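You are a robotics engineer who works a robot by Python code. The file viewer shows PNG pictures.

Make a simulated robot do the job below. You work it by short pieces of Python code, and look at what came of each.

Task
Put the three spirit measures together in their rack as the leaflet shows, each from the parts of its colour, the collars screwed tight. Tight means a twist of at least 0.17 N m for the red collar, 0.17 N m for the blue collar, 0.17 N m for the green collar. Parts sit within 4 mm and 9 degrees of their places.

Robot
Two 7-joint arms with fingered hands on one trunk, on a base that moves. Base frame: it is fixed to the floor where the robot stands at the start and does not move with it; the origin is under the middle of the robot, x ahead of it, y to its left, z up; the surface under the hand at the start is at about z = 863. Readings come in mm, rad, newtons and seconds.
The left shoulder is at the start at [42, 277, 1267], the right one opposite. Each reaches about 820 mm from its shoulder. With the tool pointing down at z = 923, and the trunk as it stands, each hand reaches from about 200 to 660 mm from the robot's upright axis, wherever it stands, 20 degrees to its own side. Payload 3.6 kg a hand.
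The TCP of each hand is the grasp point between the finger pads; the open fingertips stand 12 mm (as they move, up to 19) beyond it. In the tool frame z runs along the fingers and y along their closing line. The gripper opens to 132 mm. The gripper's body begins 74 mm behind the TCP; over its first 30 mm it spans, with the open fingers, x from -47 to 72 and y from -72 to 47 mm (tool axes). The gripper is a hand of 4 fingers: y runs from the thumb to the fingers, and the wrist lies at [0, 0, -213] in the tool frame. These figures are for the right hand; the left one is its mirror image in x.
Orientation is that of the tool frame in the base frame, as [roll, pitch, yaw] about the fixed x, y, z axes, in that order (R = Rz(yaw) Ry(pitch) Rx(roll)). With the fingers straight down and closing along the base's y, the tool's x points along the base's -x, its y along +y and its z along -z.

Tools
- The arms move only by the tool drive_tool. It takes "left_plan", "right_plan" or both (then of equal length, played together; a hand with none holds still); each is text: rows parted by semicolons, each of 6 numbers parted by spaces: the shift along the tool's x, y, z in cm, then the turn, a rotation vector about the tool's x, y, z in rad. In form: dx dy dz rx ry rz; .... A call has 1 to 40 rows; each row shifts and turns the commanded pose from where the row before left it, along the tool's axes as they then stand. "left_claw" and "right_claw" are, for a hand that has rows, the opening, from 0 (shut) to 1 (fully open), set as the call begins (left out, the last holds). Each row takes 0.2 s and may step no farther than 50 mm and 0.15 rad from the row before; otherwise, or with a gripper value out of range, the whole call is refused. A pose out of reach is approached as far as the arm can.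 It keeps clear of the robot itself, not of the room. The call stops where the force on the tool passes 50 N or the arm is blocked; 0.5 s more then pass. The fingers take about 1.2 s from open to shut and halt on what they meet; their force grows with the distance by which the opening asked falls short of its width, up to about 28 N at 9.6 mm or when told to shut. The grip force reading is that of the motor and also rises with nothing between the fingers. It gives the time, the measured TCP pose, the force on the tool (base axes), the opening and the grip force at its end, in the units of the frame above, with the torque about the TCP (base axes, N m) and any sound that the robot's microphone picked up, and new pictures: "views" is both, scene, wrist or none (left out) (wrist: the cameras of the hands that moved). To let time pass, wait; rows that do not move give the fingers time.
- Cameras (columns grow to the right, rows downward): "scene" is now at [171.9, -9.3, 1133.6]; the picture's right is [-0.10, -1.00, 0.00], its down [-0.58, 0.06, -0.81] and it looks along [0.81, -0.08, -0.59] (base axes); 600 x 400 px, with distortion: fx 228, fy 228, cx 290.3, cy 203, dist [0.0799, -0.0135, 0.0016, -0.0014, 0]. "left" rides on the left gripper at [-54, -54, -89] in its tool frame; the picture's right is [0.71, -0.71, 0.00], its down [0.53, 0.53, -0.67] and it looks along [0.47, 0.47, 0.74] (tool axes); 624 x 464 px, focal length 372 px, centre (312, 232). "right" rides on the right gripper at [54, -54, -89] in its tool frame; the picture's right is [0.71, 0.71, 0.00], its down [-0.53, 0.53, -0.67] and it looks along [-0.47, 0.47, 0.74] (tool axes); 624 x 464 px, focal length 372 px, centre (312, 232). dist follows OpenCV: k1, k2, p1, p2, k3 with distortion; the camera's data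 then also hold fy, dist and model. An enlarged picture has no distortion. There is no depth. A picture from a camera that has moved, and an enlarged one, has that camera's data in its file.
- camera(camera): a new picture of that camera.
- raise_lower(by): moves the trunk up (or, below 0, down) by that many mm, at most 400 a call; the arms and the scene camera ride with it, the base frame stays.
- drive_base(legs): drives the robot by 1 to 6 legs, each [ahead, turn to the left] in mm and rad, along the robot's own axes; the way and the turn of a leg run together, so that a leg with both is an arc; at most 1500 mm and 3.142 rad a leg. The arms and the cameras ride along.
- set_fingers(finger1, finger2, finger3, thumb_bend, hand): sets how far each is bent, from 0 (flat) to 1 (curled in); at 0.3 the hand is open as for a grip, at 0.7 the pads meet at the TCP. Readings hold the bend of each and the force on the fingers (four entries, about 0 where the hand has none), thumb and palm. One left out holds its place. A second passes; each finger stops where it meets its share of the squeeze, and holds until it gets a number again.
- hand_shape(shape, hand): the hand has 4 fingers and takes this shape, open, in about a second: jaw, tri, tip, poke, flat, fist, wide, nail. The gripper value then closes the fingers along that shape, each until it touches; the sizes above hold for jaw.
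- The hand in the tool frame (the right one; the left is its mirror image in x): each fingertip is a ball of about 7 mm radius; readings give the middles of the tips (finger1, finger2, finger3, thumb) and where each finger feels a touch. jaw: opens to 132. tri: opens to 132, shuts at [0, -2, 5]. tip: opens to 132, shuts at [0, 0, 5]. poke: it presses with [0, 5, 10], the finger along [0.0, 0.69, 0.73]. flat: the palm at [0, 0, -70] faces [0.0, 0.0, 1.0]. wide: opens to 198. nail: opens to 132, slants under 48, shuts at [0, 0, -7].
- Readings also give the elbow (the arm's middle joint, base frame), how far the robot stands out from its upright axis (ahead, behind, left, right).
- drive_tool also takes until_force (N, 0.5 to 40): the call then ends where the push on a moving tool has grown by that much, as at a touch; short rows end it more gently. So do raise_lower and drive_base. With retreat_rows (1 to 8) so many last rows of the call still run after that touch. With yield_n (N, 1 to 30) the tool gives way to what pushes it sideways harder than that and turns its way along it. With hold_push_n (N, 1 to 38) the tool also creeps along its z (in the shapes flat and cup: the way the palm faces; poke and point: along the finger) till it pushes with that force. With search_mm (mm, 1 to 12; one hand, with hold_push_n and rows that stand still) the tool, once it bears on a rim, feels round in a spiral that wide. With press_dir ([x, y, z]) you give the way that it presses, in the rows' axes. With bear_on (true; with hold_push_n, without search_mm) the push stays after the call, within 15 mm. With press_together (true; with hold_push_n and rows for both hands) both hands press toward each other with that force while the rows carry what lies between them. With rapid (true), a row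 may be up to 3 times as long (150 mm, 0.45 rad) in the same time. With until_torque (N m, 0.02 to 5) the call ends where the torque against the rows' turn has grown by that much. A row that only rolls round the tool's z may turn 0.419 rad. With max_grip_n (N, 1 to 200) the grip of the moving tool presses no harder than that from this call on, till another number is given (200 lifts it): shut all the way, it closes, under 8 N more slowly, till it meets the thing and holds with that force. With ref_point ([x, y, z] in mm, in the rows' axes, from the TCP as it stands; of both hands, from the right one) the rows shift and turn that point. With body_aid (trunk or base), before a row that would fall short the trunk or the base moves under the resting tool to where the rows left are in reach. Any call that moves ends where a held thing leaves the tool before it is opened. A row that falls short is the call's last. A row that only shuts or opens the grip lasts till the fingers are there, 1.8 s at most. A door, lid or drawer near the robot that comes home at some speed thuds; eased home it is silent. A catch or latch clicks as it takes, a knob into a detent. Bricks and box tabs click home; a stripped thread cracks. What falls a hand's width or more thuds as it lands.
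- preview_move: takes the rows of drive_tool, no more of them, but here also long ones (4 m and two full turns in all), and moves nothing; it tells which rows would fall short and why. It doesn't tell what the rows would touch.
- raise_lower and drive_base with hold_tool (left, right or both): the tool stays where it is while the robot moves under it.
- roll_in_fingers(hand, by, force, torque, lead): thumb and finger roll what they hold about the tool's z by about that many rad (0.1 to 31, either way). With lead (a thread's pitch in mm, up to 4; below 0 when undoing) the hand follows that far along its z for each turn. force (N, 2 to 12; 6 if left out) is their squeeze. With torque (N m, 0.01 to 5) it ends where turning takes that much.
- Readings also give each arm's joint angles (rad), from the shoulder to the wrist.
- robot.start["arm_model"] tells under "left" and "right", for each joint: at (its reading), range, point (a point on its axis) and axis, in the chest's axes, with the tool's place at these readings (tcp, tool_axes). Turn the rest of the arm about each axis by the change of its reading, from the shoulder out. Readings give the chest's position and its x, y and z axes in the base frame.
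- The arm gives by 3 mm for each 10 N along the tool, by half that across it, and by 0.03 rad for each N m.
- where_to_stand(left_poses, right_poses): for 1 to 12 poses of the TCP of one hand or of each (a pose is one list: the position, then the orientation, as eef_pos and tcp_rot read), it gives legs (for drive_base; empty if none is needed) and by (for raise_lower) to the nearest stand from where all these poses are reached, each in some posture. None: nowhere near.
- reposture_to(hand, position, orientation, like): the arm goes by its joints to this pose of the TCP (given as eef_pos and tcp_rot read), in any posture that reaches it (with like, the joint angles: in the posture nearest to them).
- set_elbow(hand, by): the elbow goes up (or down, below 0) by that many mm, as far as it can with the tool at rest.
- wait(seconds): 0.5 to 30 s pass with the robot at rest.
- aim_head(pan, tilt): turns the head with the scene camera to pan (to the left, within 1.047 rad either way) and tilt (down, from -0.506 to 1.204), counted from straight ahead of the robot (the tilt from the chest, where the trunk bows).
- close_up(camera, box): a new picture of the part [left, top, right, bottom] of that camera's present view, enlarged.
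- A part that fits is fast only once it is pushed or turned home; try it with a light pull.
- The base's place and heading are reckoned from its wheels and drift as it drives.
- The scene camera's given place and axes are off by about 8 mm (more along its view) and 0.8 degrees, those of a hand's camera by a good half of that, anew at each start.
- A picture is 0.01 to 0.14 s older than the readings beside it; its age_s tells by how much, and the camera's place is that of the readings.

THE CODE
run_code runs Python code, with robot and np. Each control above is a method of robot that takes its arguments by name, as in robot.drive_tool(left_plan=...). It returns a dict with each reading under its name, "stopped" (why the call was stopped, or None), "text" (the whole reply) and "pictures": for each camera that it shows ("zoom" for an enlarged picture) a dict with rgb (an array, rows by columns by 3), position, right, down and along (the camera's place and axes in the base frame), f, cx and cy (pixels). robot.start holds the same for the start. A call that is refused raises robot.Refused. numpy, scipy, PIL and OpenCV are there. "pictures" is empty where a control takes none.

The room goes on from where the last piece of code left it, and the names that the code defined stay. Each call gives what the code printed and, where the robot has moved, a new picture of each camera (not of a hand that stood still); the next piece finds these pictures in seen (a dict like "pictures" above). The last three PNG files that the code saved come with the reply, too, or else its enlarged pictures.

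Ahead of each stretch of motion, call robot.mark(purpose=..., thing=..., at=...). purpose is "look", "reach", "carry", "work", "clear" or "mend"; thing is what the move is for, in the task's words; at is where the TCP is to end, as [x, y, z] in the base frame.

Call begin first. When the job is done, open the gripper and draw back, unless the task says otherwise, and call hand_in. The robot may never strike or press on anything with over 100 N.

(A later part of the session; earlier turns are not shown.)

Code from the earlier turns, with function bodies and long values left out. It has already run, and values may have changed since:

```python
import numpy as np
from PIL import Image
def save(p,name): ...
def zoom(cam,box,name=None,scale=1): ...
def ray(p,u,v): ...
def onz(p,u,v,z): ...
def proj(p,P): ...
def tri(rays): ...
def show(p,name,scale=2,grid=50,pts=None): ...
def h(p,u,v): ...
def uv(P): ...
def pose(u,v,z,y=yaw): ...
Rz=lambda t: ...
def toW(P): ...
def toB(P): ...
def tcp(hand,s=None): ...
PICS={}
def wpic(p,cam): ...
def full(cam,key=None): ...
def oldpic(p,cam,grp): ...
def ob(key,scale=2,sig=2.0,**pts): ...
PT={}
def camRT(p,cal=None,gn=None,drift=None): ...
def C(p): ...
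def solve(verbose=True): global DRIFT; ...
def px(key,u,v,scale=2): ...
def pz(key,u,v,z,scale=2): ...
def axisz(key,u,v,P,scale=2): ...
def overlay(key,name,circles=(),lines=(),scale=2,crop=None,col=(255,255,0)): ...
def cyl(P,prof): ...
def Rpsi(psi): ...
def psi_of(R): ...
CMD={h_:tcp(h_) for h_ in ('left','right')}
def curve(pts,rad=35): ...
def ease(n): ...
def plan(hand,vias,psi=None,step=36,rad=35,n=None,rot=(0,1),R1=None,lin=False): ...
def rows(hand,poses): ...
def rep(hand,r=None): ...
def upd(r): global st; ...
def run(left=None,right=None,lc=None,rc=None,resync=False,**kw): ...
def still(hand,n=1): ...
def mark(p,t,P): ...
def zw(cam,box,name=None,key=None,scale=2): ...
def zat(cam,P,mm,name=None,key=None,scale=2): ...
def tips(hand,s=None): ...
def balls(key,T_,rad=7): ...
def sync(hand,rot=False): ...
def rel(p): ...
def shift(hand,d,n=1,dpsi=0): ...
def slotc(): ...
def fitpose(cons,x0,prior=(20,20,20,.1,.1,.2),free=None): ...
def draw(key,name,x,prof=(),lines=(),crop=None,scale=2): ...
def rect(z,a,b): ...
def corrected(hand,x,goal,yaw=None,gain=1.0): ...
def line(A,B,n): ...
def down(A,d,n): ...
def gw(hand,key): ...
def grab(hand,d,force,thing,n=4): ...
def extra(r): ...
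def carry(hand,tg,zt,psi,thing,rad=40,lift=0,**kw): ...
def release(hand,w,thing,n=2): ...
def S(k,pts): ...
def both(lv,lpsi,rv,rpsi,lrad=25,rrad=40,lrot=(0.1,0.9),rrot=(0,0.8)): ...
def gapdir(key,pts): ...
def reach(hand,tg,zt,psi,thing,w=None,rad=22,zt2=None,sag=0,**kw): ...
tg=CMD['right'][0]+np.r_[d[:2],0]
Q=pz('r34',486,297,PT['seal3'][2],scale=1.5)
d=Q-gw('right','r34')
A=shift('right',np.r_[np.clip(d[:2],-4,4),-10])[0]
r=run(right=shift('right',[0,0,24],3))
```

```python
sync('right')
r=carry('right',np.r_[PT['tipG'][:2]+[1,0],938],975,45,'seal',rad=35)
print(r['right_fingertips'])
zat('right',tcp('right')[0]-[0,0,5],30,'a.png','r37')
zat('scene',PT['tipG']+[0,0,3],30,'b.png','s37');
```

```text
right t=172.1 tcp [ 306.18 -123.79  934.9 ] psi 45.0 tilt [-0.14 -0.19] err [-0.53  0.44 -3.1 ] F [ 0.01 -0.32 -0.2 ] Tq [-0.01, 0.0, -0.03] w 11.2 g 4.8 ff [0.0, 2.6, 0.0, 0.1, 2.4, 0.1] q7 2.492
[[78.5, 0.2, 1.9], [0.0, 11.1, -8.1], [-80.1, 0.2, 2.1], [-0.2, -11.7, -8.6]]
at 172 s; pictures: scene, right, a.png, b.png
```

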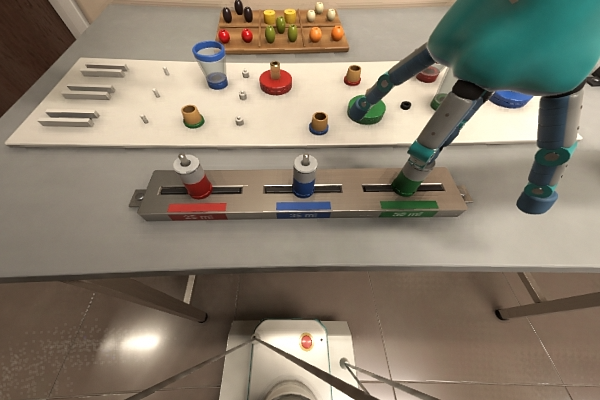

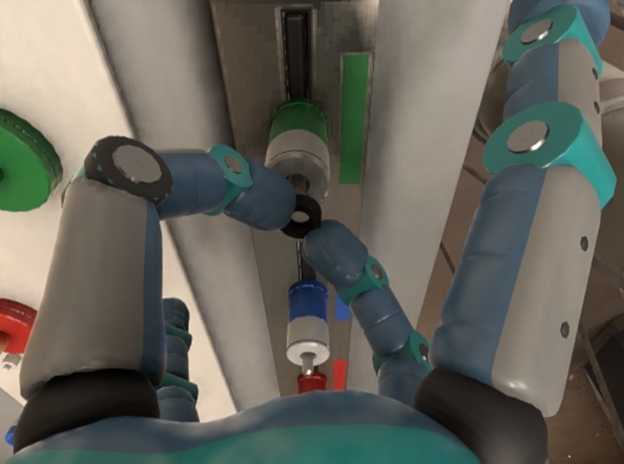

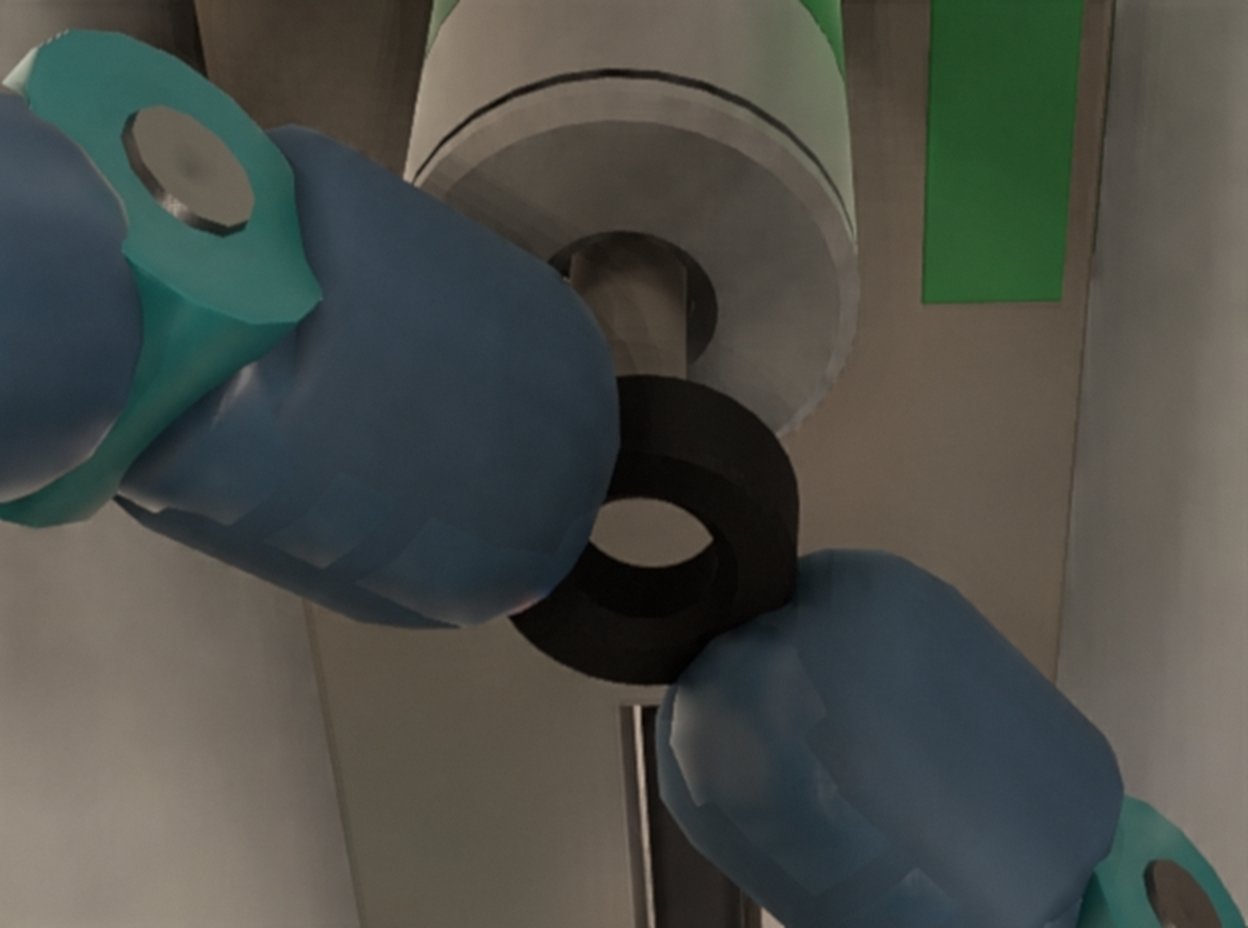

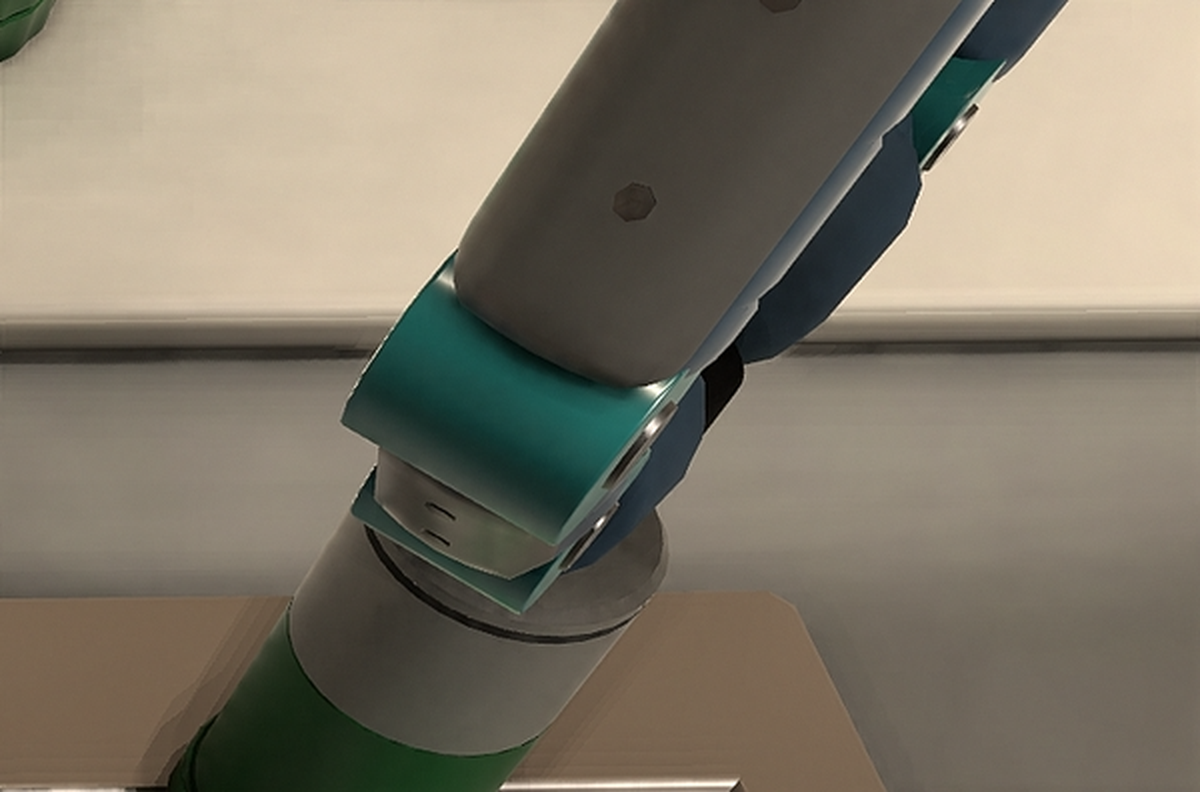

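```python
zs=PT['seal3'][2]
xs0=fitpose([('r35','c',(0,7),S(1,[(330,140),(370,152)])),('r35','c',(5.6,7),S(1,[(389,212),(330,260),(285,243)]))],[544,-341,zs-5.6,0,0,0],prior=(20,20,.01,.001,.001,.01))
dzc=C('r35')['position'][2]-xs0[2]; print(dzc,gw('right','r35'))
z0=C('r37')['position'][2]-dzc
xs=fitpose([('r37','c',(0,7),[(640,375),(740,402)]),('r37','c',(5.6,7),[(798,560),(650,685),(540,646)])],[306,-124,z0,0,0,0],prior=(20,20,.3,.001,.001,.01))
xb=fitpose([('r37','c',(39.5,10.6),[(625,120),(836,295),(480,165),(780,175)]),('r37','c',(39.5,4.65),[(630,231),(717,312)])],[306,-124,878.5,0,0,0],prior=(20,20,.3,.001,.001,.01))
print(gw('right','r37'),PT['tipG'])
draw('r37','a.png',xs,[(0,7),(5.6,7),(0.8,3.2),(4.8,3.2)],crop=(400,50,900,750));
```

```text
pose [ 542.97 -340.76  866.62] deg [-0.  0. -0.] res mm [-0.19 -0.1  -0.12 -0.12 -0.28]
93.99597928599678 [ 543.2  -341.79  861.5 ]
pose [ 305.06 -125.32  934.11] deg [-0.  0.  0.] res mm [-0.11 -0.12 -0.1  -0.04 -0.28]
pose [ 306.3  -125.18  878.6 ] deg [0.   0.   0.01] res mm [ 0.03  0.09  0.23  0.18 -0.39 -0.05]
[ 305.07 -125.09  929.09] [ 305.72 -124.23  930.7 ]
at 172 s; pictures: a.png
```

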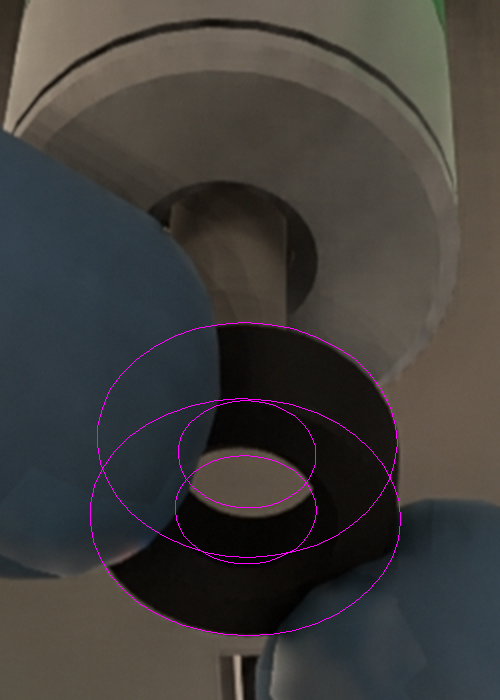

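```python
A=shift('right',[1.2,0.2,-1])[0]
mark('carry','seal',A[0]-[0,0,15])
r=run(right=[A]+down(A,19,8),until_force=3)
print(r['right_fingertips'])
zat('right',tcp('right')[0]-[0,0,2],30,'a.png','r38',scale=1.5);
```

```text
right t=174.6 tcp [ 307.23 -123.18  921.1 ] psi 45.0 tilt [-0.14 -0.19] err [-0.68  0.85  3.1 ] F [ 0.12 -0.6   1.  ] Tq [0.0, 0.01, 0.0] w 11.3 g 5.3 ff [0.0, 3.1, 0.1, 0.0, 3.3, 0.1] q7 2.482
STOPPED: stopped in row 9 (right hand): the force on the tool changed by as much as was asked; the commanded pose now lies on the row's line, as far along as the tool got
[[78.5, 0.2, 1.9], [0.0, 11.1, -8.1], [-80.1, 0.2, 2.1], [-0.1, -11.0, -8.1]]
at 175 s; pictures: scene, right, a.png
```

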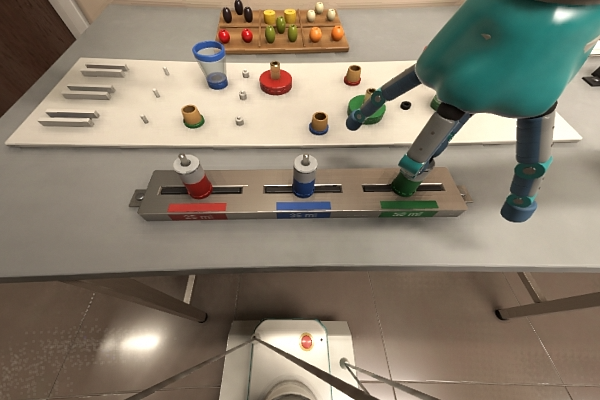

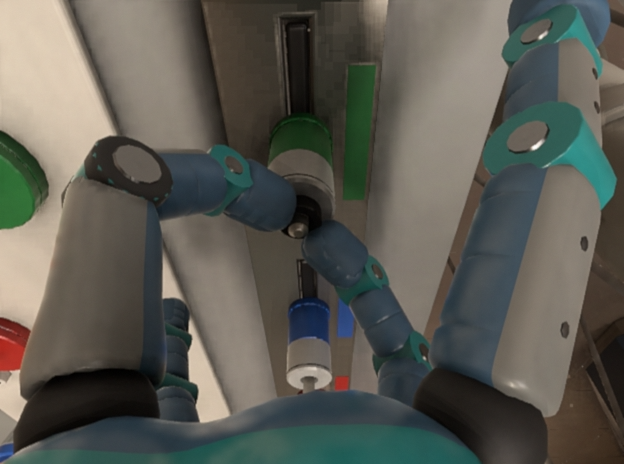

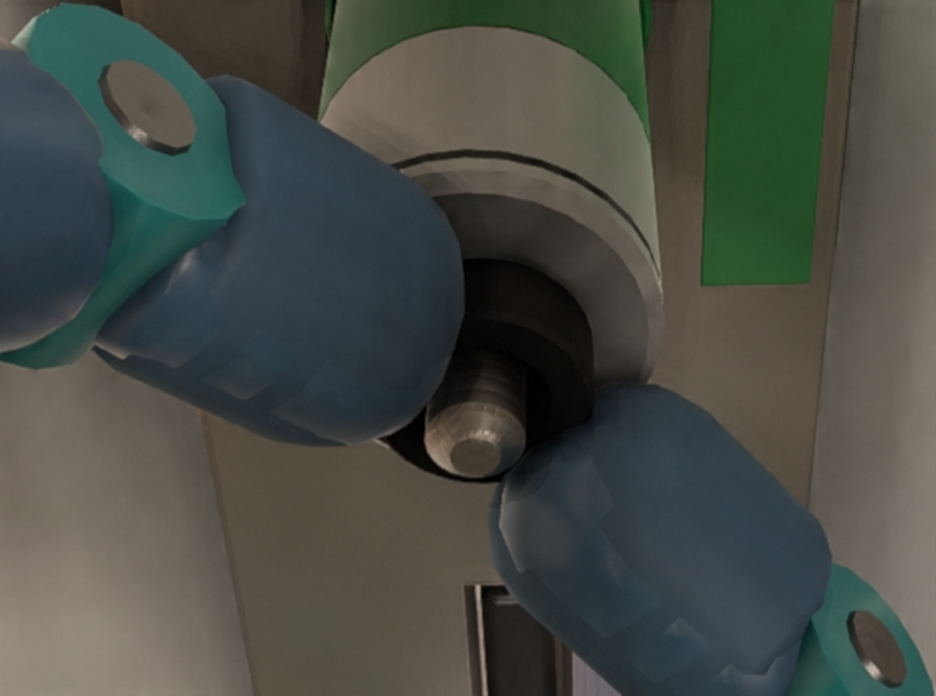

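```python
mark('work','seal',CMD['right'][0]-[0,0,2.5])
r=run(right=still('right',6),hold_push_n=10,max_grip_n=9,resync=True)
print(r['right_fingertips'])
zat('right',tcp('right')[0]-[0,0,2],30,'a.png','r38',scale=1.5);
```

```text
right t=176.1 tcp [ 308.22 -124.09  917.5 ] psi 45.1 tilt [ 0.02 -0.02] err [ 0.99 -0.91 -3.6 ] F [-0.64 -0.56  8.5 ] Tq [-0.01, 0.0, 0.02] w 12.6 g 8.8 ff [0.0, 10.9, 0.0, 0.1, 11.3, 0.0] q7 2.478
[[76.0, 0.2, 4.4], [-0.2, 10.4, -8.8], [-75.4, 0.0, 3.6], [0.4, -11.1, -8.7]]
at 176 s; pictures: scene, a.png
```

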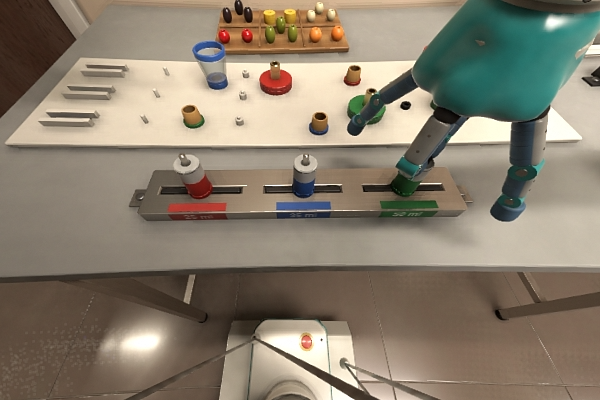

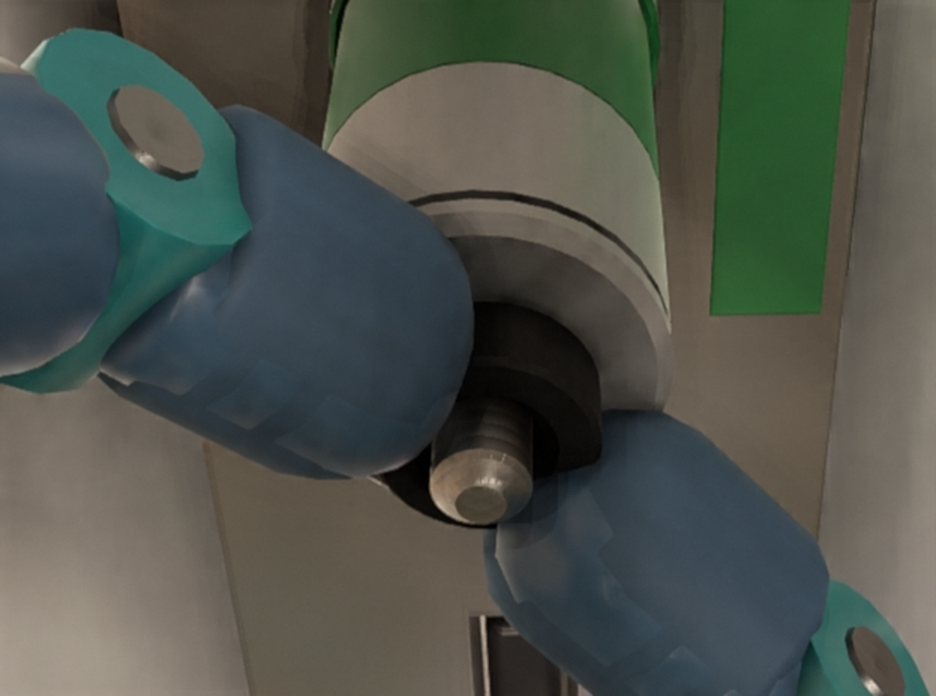

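```python
def sealgap(key,k,body,seal):
    xb=fitpose([(key,'c',(39.5,10.6),S(k,body))],[306,-124,878.5,0,0,0],prior=(200,200,.1,.001,.001,.01))
    xs=fitpose([(key,'c',(0,7),S(k,seal))],np.r_[xb[:2],920,0,0,0],prior=(.3,.01,20,.001,.001,.01))
    print('gap',xs[2]-xb[2]-39.5)
sealgap('r38',1.5,[(490,234),(655,385),(610,277)],[(490,302),(560,321)])
mark('work','seal',CMD['right'][0]-[0,0,2.5])
r=run(right=still('right',7),hold_push_n=17,max_grip_n=14,resync=True)
print(r['right_fingertips'])
zat('right',tcp('right')[0]-[0,0,2],30,'a.png','r38',scale=1.5);
```

```text
pose [ 306.77 -124.08  878.5 ] deg [0. 0. 0.] res mm [ 0.03  0.03 -0.04]
pose [ 306.71 -124.08  919.83] deg [-0. -0. -0.] res mm [-0.04  0.04]
gap 1.8274932142662692
right t=177.8 tcp [ 308.48 -123.35  915.8 ] psi 45.2 tilt [ 0.11 -0.02] err [ 0.26  0.74 -1.7 ] F [-1.2  -0.78 18.2 ] Tq [0.0, -0.01, 0.02] w 14.1 g 14.2 ff [0.0, 21.4, 0.0, 0.1, 22.4, 0.0] q7 2.473
[[76.0, 0.2, 4.4], [-0.2, 9.9, -9.8], [-75.4, 0.0, 3.6], [-0.2, -10.0, -9.9]]
at 178 s; pictures: scene, a.png
```

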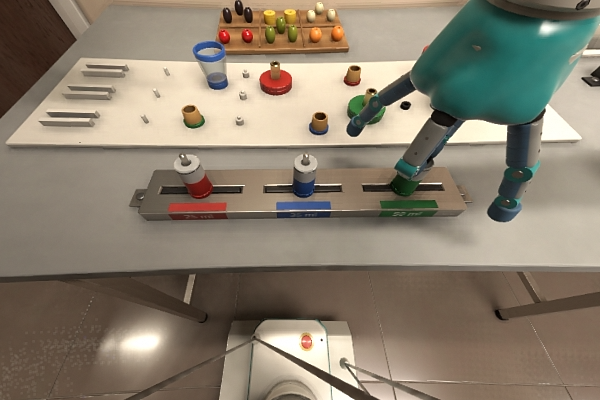

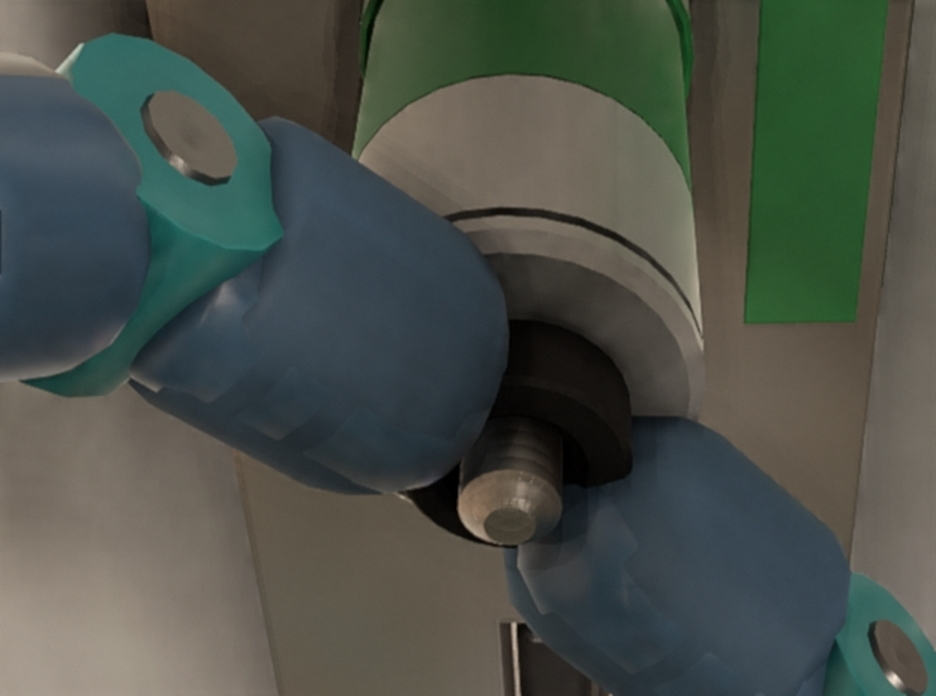

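```python
mark('work','seal',np.array([307.5,-123.6,925]))
r=run(right=still('right',2),rc=20)
CMD['right']=(tcp('right')[0]-[0,0,7],CMD['right'][1])
r=run(right=plan('right',[np.array([307.3,-123.6,929.5])],step=10))
print(r['right_fingertips'])
zat('right',[306,-124,922],30,'a.png','r39',scale=1.5);
```

```text
right t=180.5 tcp [ 307.7 -123.   916.5] psi 45.2 tilt [0.06 0.19] err [-0.77  0.35  0.7 ] F [-0.66 -0.79  3.8 ] Tq [-0.04, 0.03, 0.02] w 20.3 g 0.1 ff [0.0, 1.4, 0.0, 0.0, 2.1, 0.0] q7 2.477
right t=181.9 tcp [ 307.77 -126.29  927.9 ] psi 45.2 tilt [0.06 0.19] err [ 0.47 -2.69 -1.6 ] F [-0.5  -0.08 -0.4 ] Tq [0.0, 0.02, -0.03] w 19.6 g 0.0 ff [0.1, 0.1, 0.0, 0.0, 0.0, 0.0] q7 2.478
[[89.5, -0.5, -2.9], [0.4, 15.7, -7.0], [-91.0, -0.8, -4.0], [0.2, -16.1, -7.4]]
at 182 s; pictures: scene, right, a.png
```

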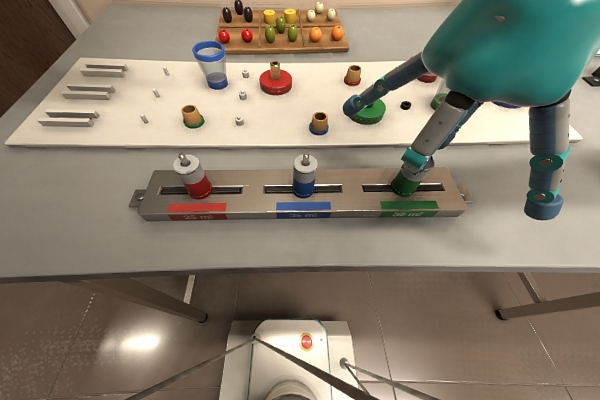

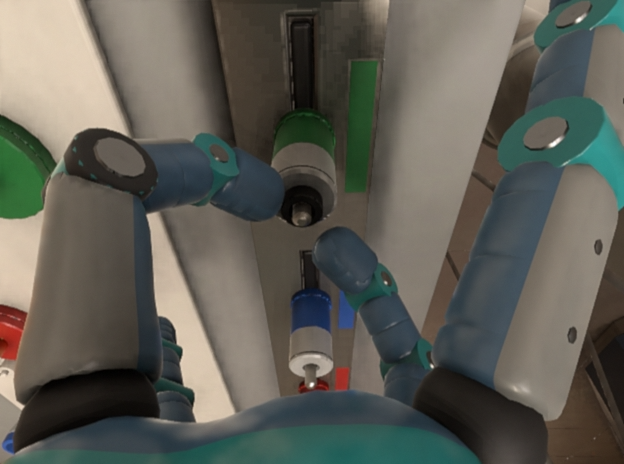

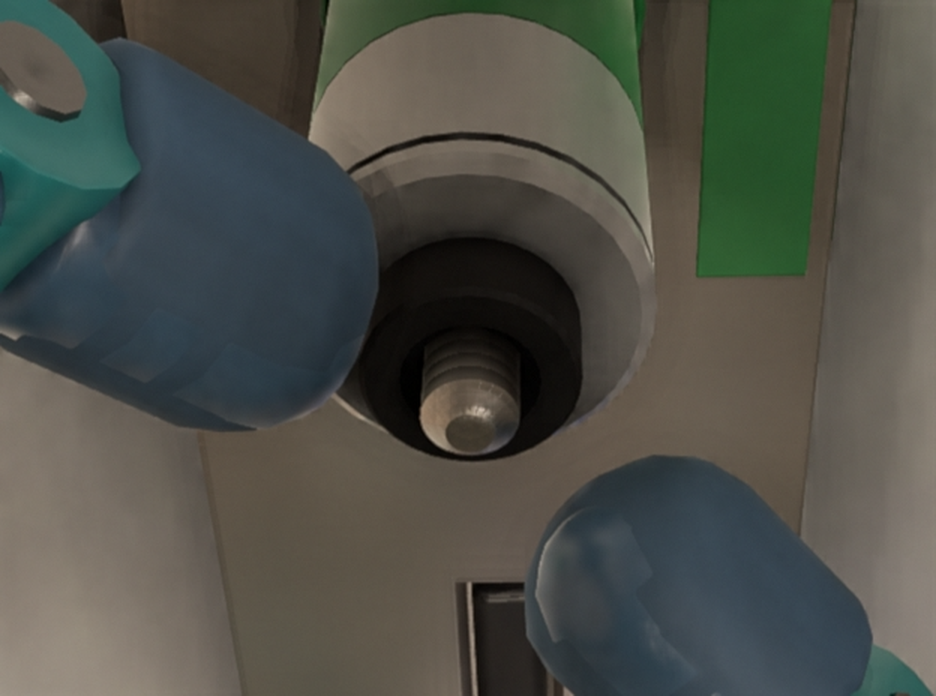

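```python
sealgap('r39',1.5,[(480,174),(640,320),(595,215)],[(480,237),(545,256)])
d=pz('r39',470,433,930.7,scale=1.5)-gw('right','r39'); print(d)
A=shift('right',np.r_[np.clip(d[:2],-3,3),0.5])[0]
mark('work','seal',A[0]-[0,0,4])
r=run(right=[A]*3,rc=7,max_grip_n=10)
print(r['right_fingertips'])
zat('right',[306,-124,925],30,'a.png','r40',scale=1)
r=run(right=still('right',8),hold_push_n=15,resync=True)
print(r['right_fingertips'])
zat('right',[306,-124,922],30,'b.png','r41',scale=1.5);
```

```text
pose [ 305.27 -123.92  878.5 ] deg [0. 0. 0.] res mm [ 0.02  0.01 -0.02]
pose [ 305.28 -123.92  919.6 ] deg [ 0.  0. -0.] res mm [ 0.01 -0.01]
gap 1.6008582681015469
[-0.72  1.53  8.29]
right t=183.0 tcp [ 307.05 -124.1   927.4 ] psi 45.1 tilt [0.1  0.06] err [ 0.47 -2.03 -2.6 ] F [-0.37 -0.14 -0.5 ] Tq [-0.01, 0.0, 0.02] w 9.6 g 8.9 ff [0.1, 0.0, 0.0, 0.0, 0.0, 0.1] q7 2.485
[[93.4, 0.8, -6.0], [0.2, 9.1, -9.1], [-93.8, -0.5, -7.6], [0.5, -9.4, -8.0]]
right t=185.1 tcp [ 306.8  -121.74  929.8 ] psi 45.2 tilt [0.51 0.22] err [ 0.22  0.33 -0.2 ] F [-1.04 -0.93 20.9 ] Tq [-0.09, 0.0, 0.02] w 7.8 g 0.1 ff [0.1, 0.0, 0.0, 0.0, 21.0, 0.0] q7 2.487
[[95.2, -0.7, -7.6], [-0.2, 9.9, -5.7], [-96.4, -0.3, -8.6], [0.3, -7.7, -8.5]]
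at 185 s; pictures: scene, right, a.png, b.png
```

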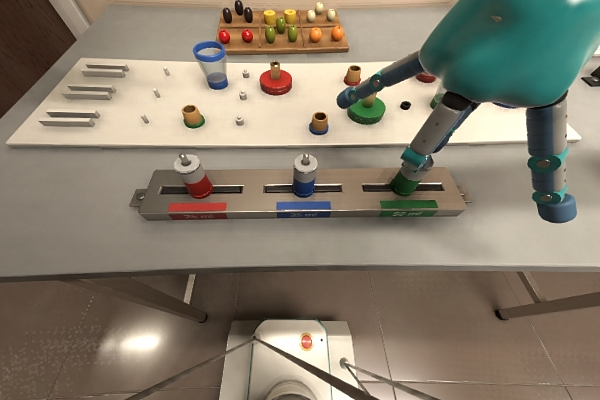

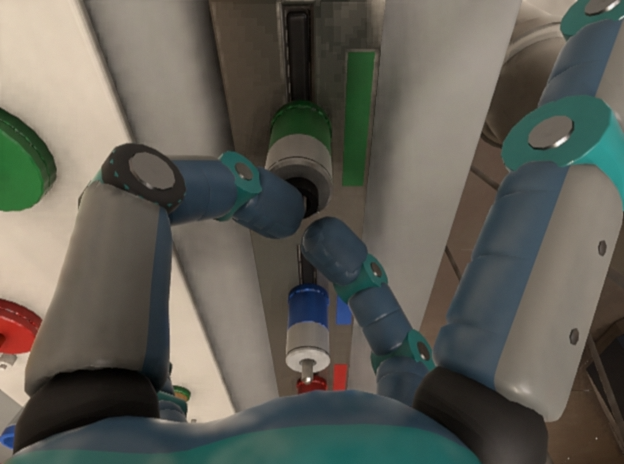

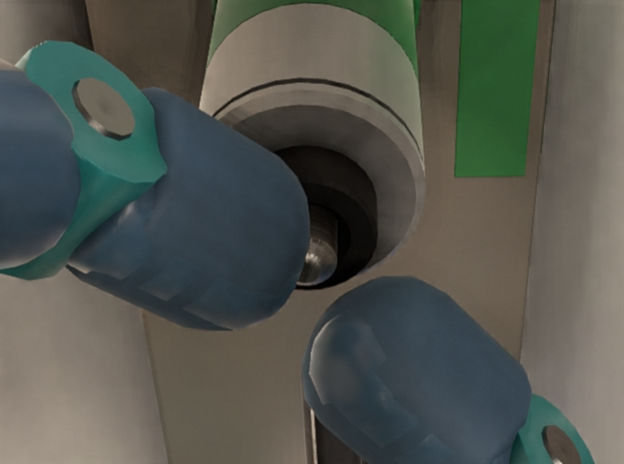

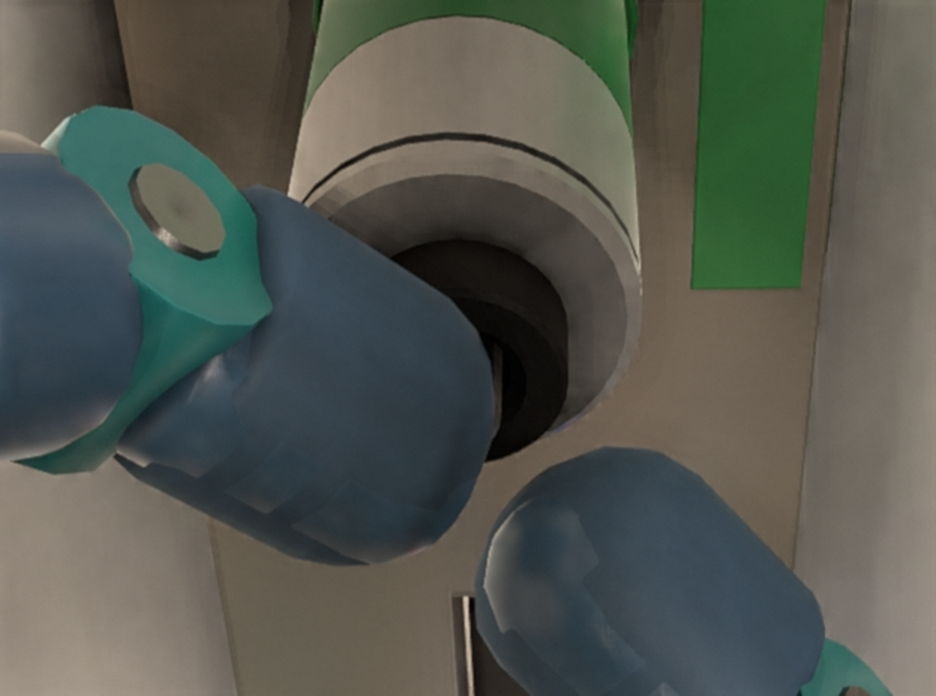

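```python
def bright(key,name,crop,g=0.45,k=4):
    im=np.asarray(PICS[key]['rgb']).astype(float)[crop[1]:crop[3],crop[0]:crop[2]]
    im=(np.clip(im/140,0,1)**g*255).astype('uint8'); I=Image.fromarray(im); I=I.resize((I.width*k,I.height*k),Image.BICUBIC); I.save(name)
bright('r39','a.png',(200,70,460,320))
bright('r31','b.png',(255,140,385,260),k=7)
print(rep('right'))
```

```text
right t=185.1 tcp [ 306.8  -121.74  929.8 ] psi 45.2 tilt [0.51 0.22] err [0. 0. 0.] F [-1.04 -0.93 20.9 ] Tq [-0.09, 0.0, 0.02] w 7.8 g 0.1 ff [0.1, 0.0, 0.0, 0.0, 21.0, 0.0] q7 2.487
None
at 185 s; pictures: a.png, b.png
```

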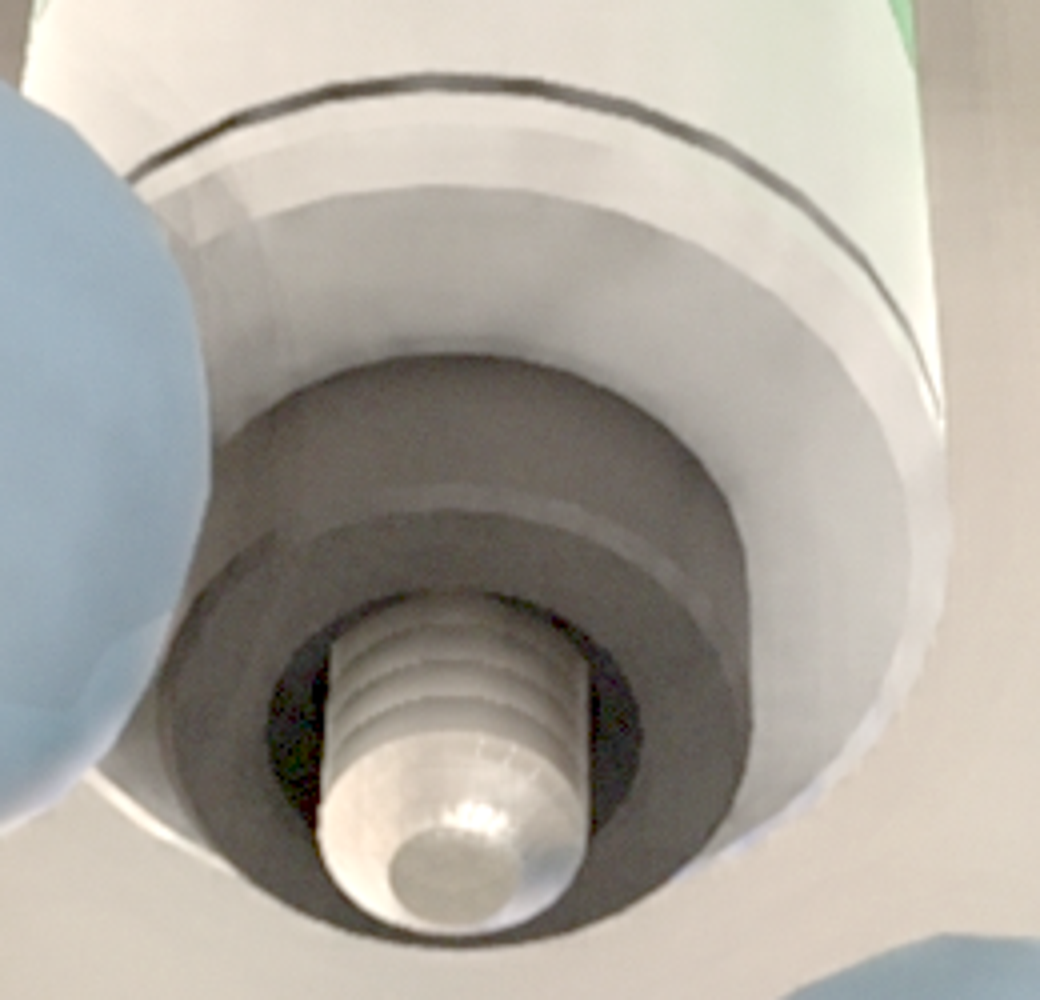

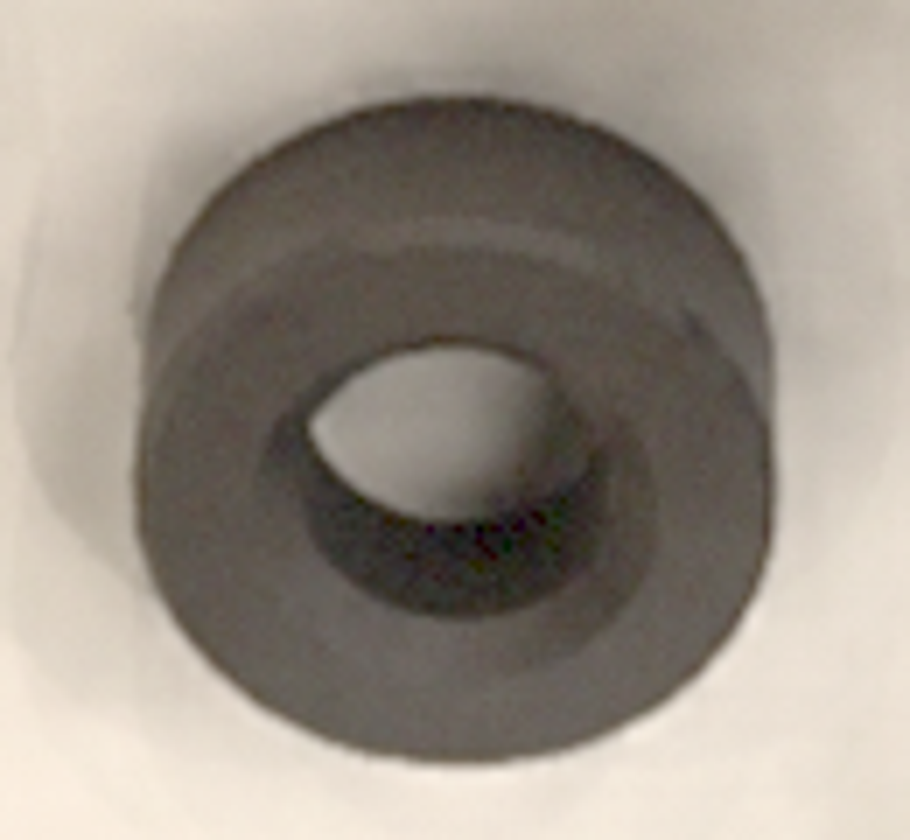

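```python
Q=fitpose([('r_a','c',(0,23),[(88,345),(412,365),(265,532),(235,185)]),('s30','c',(0,23),[(298,165),(375,124),(450,245),(520,168)])],[537,-226,906,0,0,0],prior=(30,30,30,.001,.001,.01))
PT['chRm']=Q[:3]
release('right',24,'seal')
tg=np.r_[PT['seal2'][:2],900]
r=reach('right',tg,975,60,'seal',zt2=975,sag=6,rad=25)
print(r['right_fingertips'])
zat('right',PT['seal2']+[0,0,10],50,'a.png','r42',scale=1.5)
zat('scene',tcp('right')[0]+[0,0,5],110,'b.png','s42',scale=1.5);
```

```text
pose [ 541.54 -223.93  905.61] deg [ 0.01 -0.02 -0.02] res mm [-0.43 -0.54  0.02  0.48  0.32  0.57  0.19 -0.07]
right t=187.2 tcp [ 307.91 -121.    933.2 ] psi 45.4 tilt [0.63 0.34] err [1.11 0.74 3.4 ] F [ 0.9  -0.41 -0.6 ] Tq [0.01, 0.03, -0.05] w 23.2 g 0.1 ff [0.0, 0.0, 0.1, 0.0, 0.0, 0.0] q7 2.492
right t=190.1 tcp [ 540.11 -291.41  892.6 ] psi 59.9 tilt [-0.63 -0.23] err [-2.13 -2.78 -7.4 ] F [-0.4  -0.36  0.3 ] Tq [-0.04, -0.05, -0.02] w 23.2 g 0.1 ff [0.1, 0.1, 0.0, 0.1, 0.0, 0.0] q7 1.173
[[95.0, -0.5, -9.7], [-0.9, 18.4, -7.5], [-96.4, -0.3, -8.6], [-0.4, -18.5, -7.4]]
at 190 s; pictures: scene, right, a.png, b.png
```

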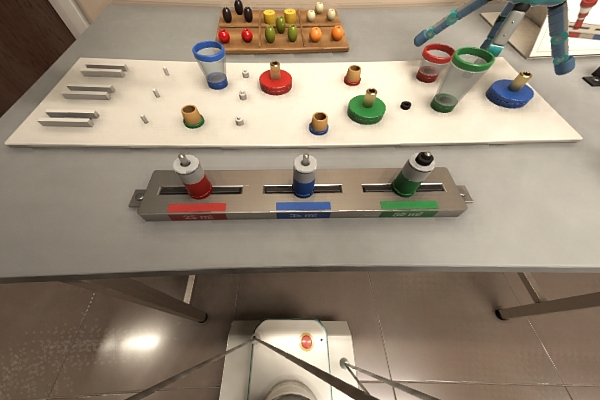

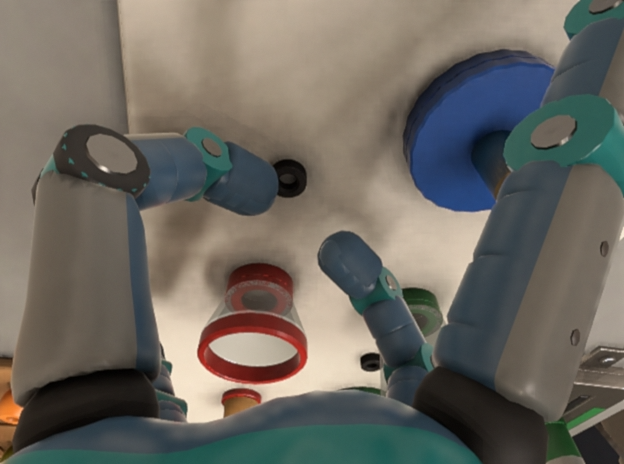

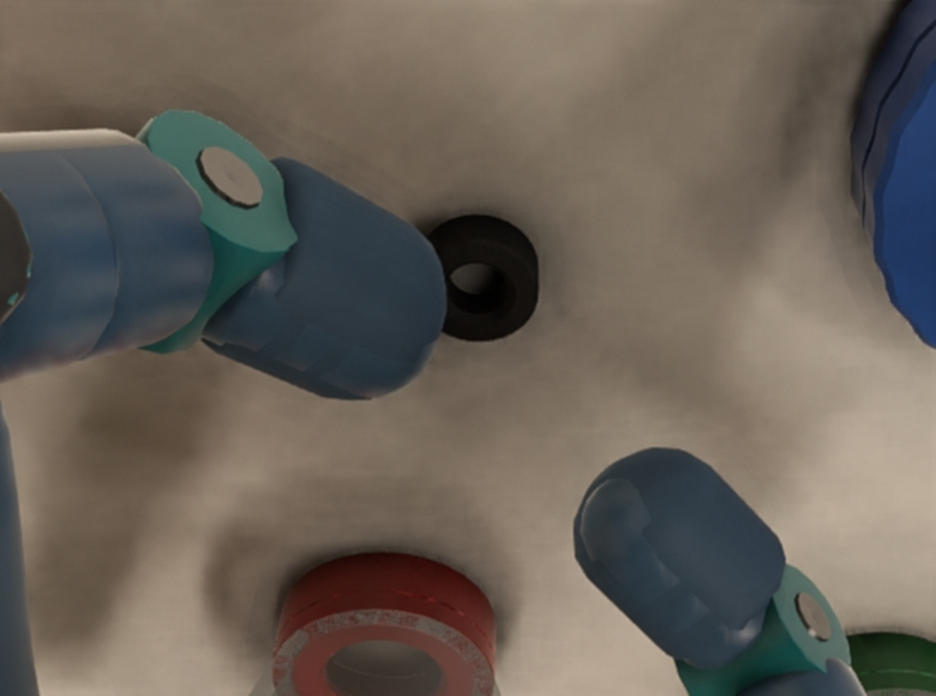

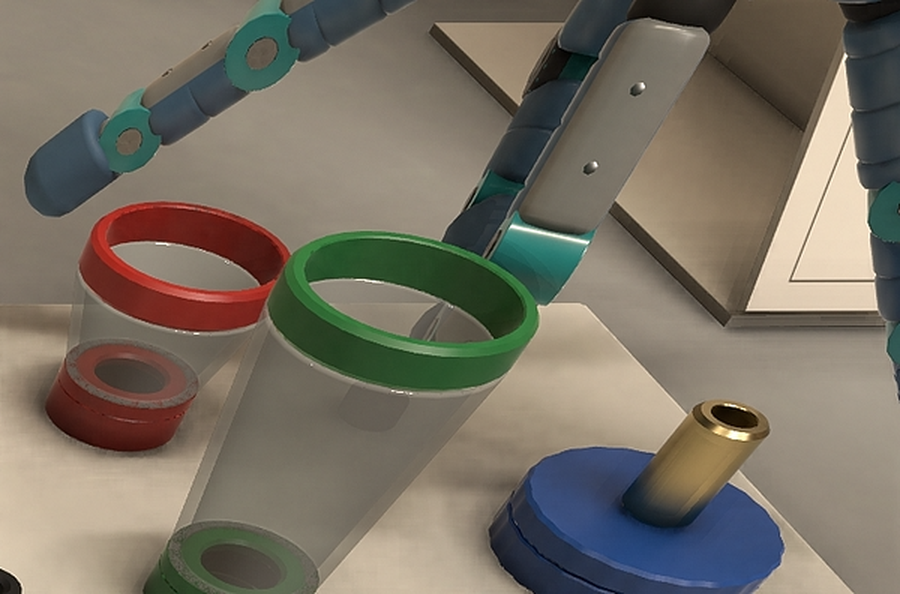

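```python
Q=pz('r42',477,286,PT['seal2'][2],scale=1.5); d=Q-gw('right','r42'); print(Q,d)
sync('right',rot=True)
A=(CMD['right'][0]+np.r_[np.clip(d[:2],-5,5),-8],Rpsi(57.5))
mark('reach','seal',np.r_[A[0][:2],868])
r=run(right=line(CMD['right'],A,2)+down(A,22,7),until_force=2.5)
zat('right',PT['seal2']+[0,0,3],35,'a.png','r43',scale=1.5);
```

```text
[ 541.72 -289.87  872.21] [  4.14   2.39 -14.7 ]
right t=192.5 tcp [ 543.97 -289.2   869.  ] psi 57.4 tilt [-0.02  0.35] err [-0.28 -0.18  6.4 ] F [-0.62  0.51 -1.1 ] Tq [0.0, -0.05, -0.02] w 23.4 g 0.1 ff [0.1, 0.1, 0.0, 0.0, 0.7, 0.0] q7 1.189
STOPPED: stopped in row 9 (right hand): the force on the tool changed by as much as was asked; the commanded pose now lies on the row's line, as far along as the tool got
at 192 s; pictures: scene, right, a.png
```

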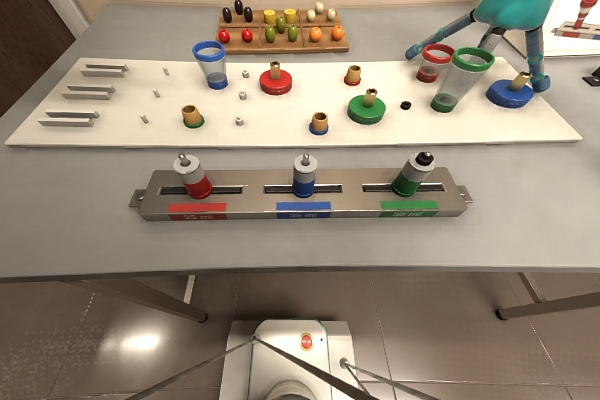

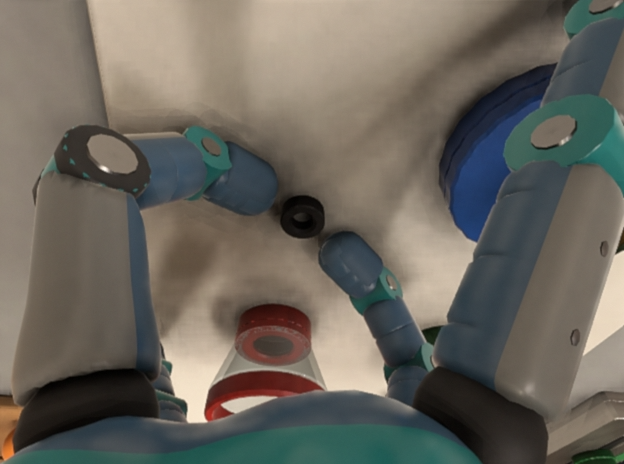

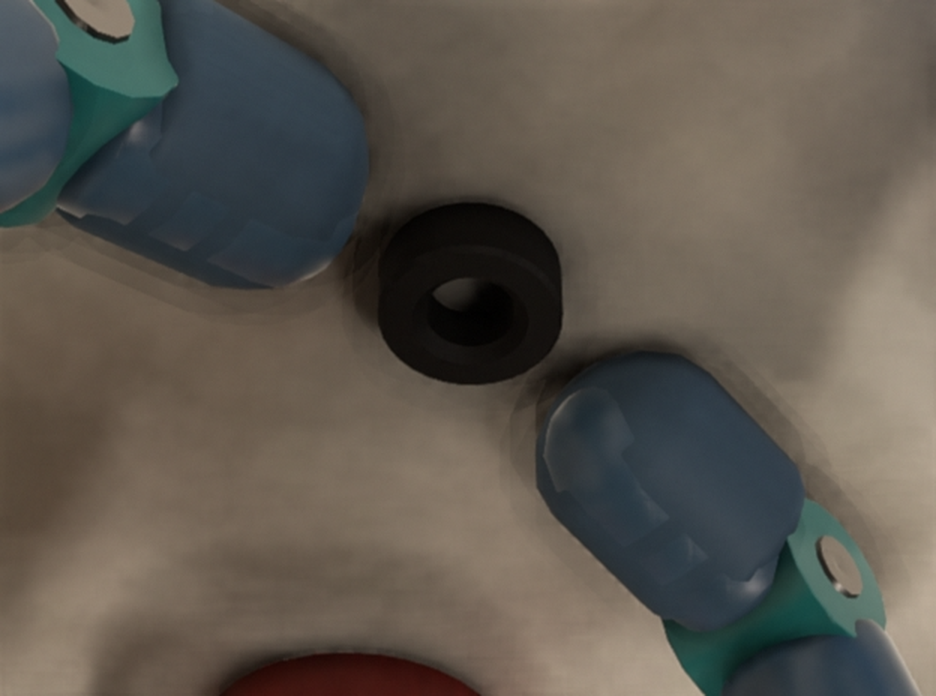

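```python
def nailpick(key):
    mark('reach','seal',CMD['right'][0])
    r=run(right=still('right',2),hold_push_n=3,resync=True)
    r=run(right=still('right',6),rc=0,hold_push_n=3,max_grip_n=5,resync=True)
    print(r['right_fingertips'])
    zat('right',tcp('right')[0]+[0,0,3],35,None,key)
    assert r['right_width']>9
def carry_seal(tg,psi):
    P0=CMD['right'][0]
    up=shift('right',[0,0,24],3); c0=CMD['right']; CMD['right']=up[-1]
    pl_=plan('right',[[P0[0],P0[1],972],[tg[0],tg[1],972],tg],psi=psi,rad=20,rot=(0.3,0.9)); CMD['right']=c0
    pl_=up+pl_[1:]
    pv=robot.preview_move(right_plan=rows('right',pl_))['text']; assert 'every row is in reach' in pv,pv
    mark('carry','seal',tg)
    return run(right=pl_)
nailpick('r44')
r=carry_seal(np.r_[PT['tipB'][:2]+[1.5,0],939],45)
zat('right',tcp('right')[0]-[0,0,5],30,'a.png','r45',scale=1.5)
zat('scene',PT['tipB']+[0,0,3],30,'b.png','s45',scale=1.5);
```

```text
right t=193.2 tcp [ 544.2  -289.22  868.8 ] psi 57.4 tilt [-0.02  0.35] err [ 0.22 -0.02 -0.2 ] F [ 0.05 -0.41  3.8 ] Tq [-0.04, 0.0, -0.02] w 24.0 g 0.0 ff [0.0, 1.6, 0.0, 0.1, 2.0, 0.0] q7 1.189
right t=194.8 tcp [ 544.22 -289.    868.6 ] psi 57.4 tilt [-0.02  0.35] err [ 0.02  0.22 -0.2 ] F [0.29 0.64 3.4 ] Tq [-0.04, 0.02, 0.0] w 10.5 g 4.8 ff [1.9, 3.7, 2.1, 0.0, 3.7, 0.0] q7 1.187
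[[93.5, 0.1, -6.1], [-0.1, 11.0, -6.8], [-90.8, -0.1, -5.2], [-0.2, -11.6, -6.7]]
right t=198.6 tcp [304.45  -5.43 932.4 ] psi 45.1 tilt [-0.02 -0.39] err [-0.36  2.77 -6.6 ] F [-0.22  0.02  0.6 ] Tq [0.01, -0.03, 0.03] w 9.7 g 2.3 ff [0.0, 1.9, 0.0, 0.1, 1.8, 0.0] q7 2.59
at 199 s; pictures: scene, right, a.png, b.png
```

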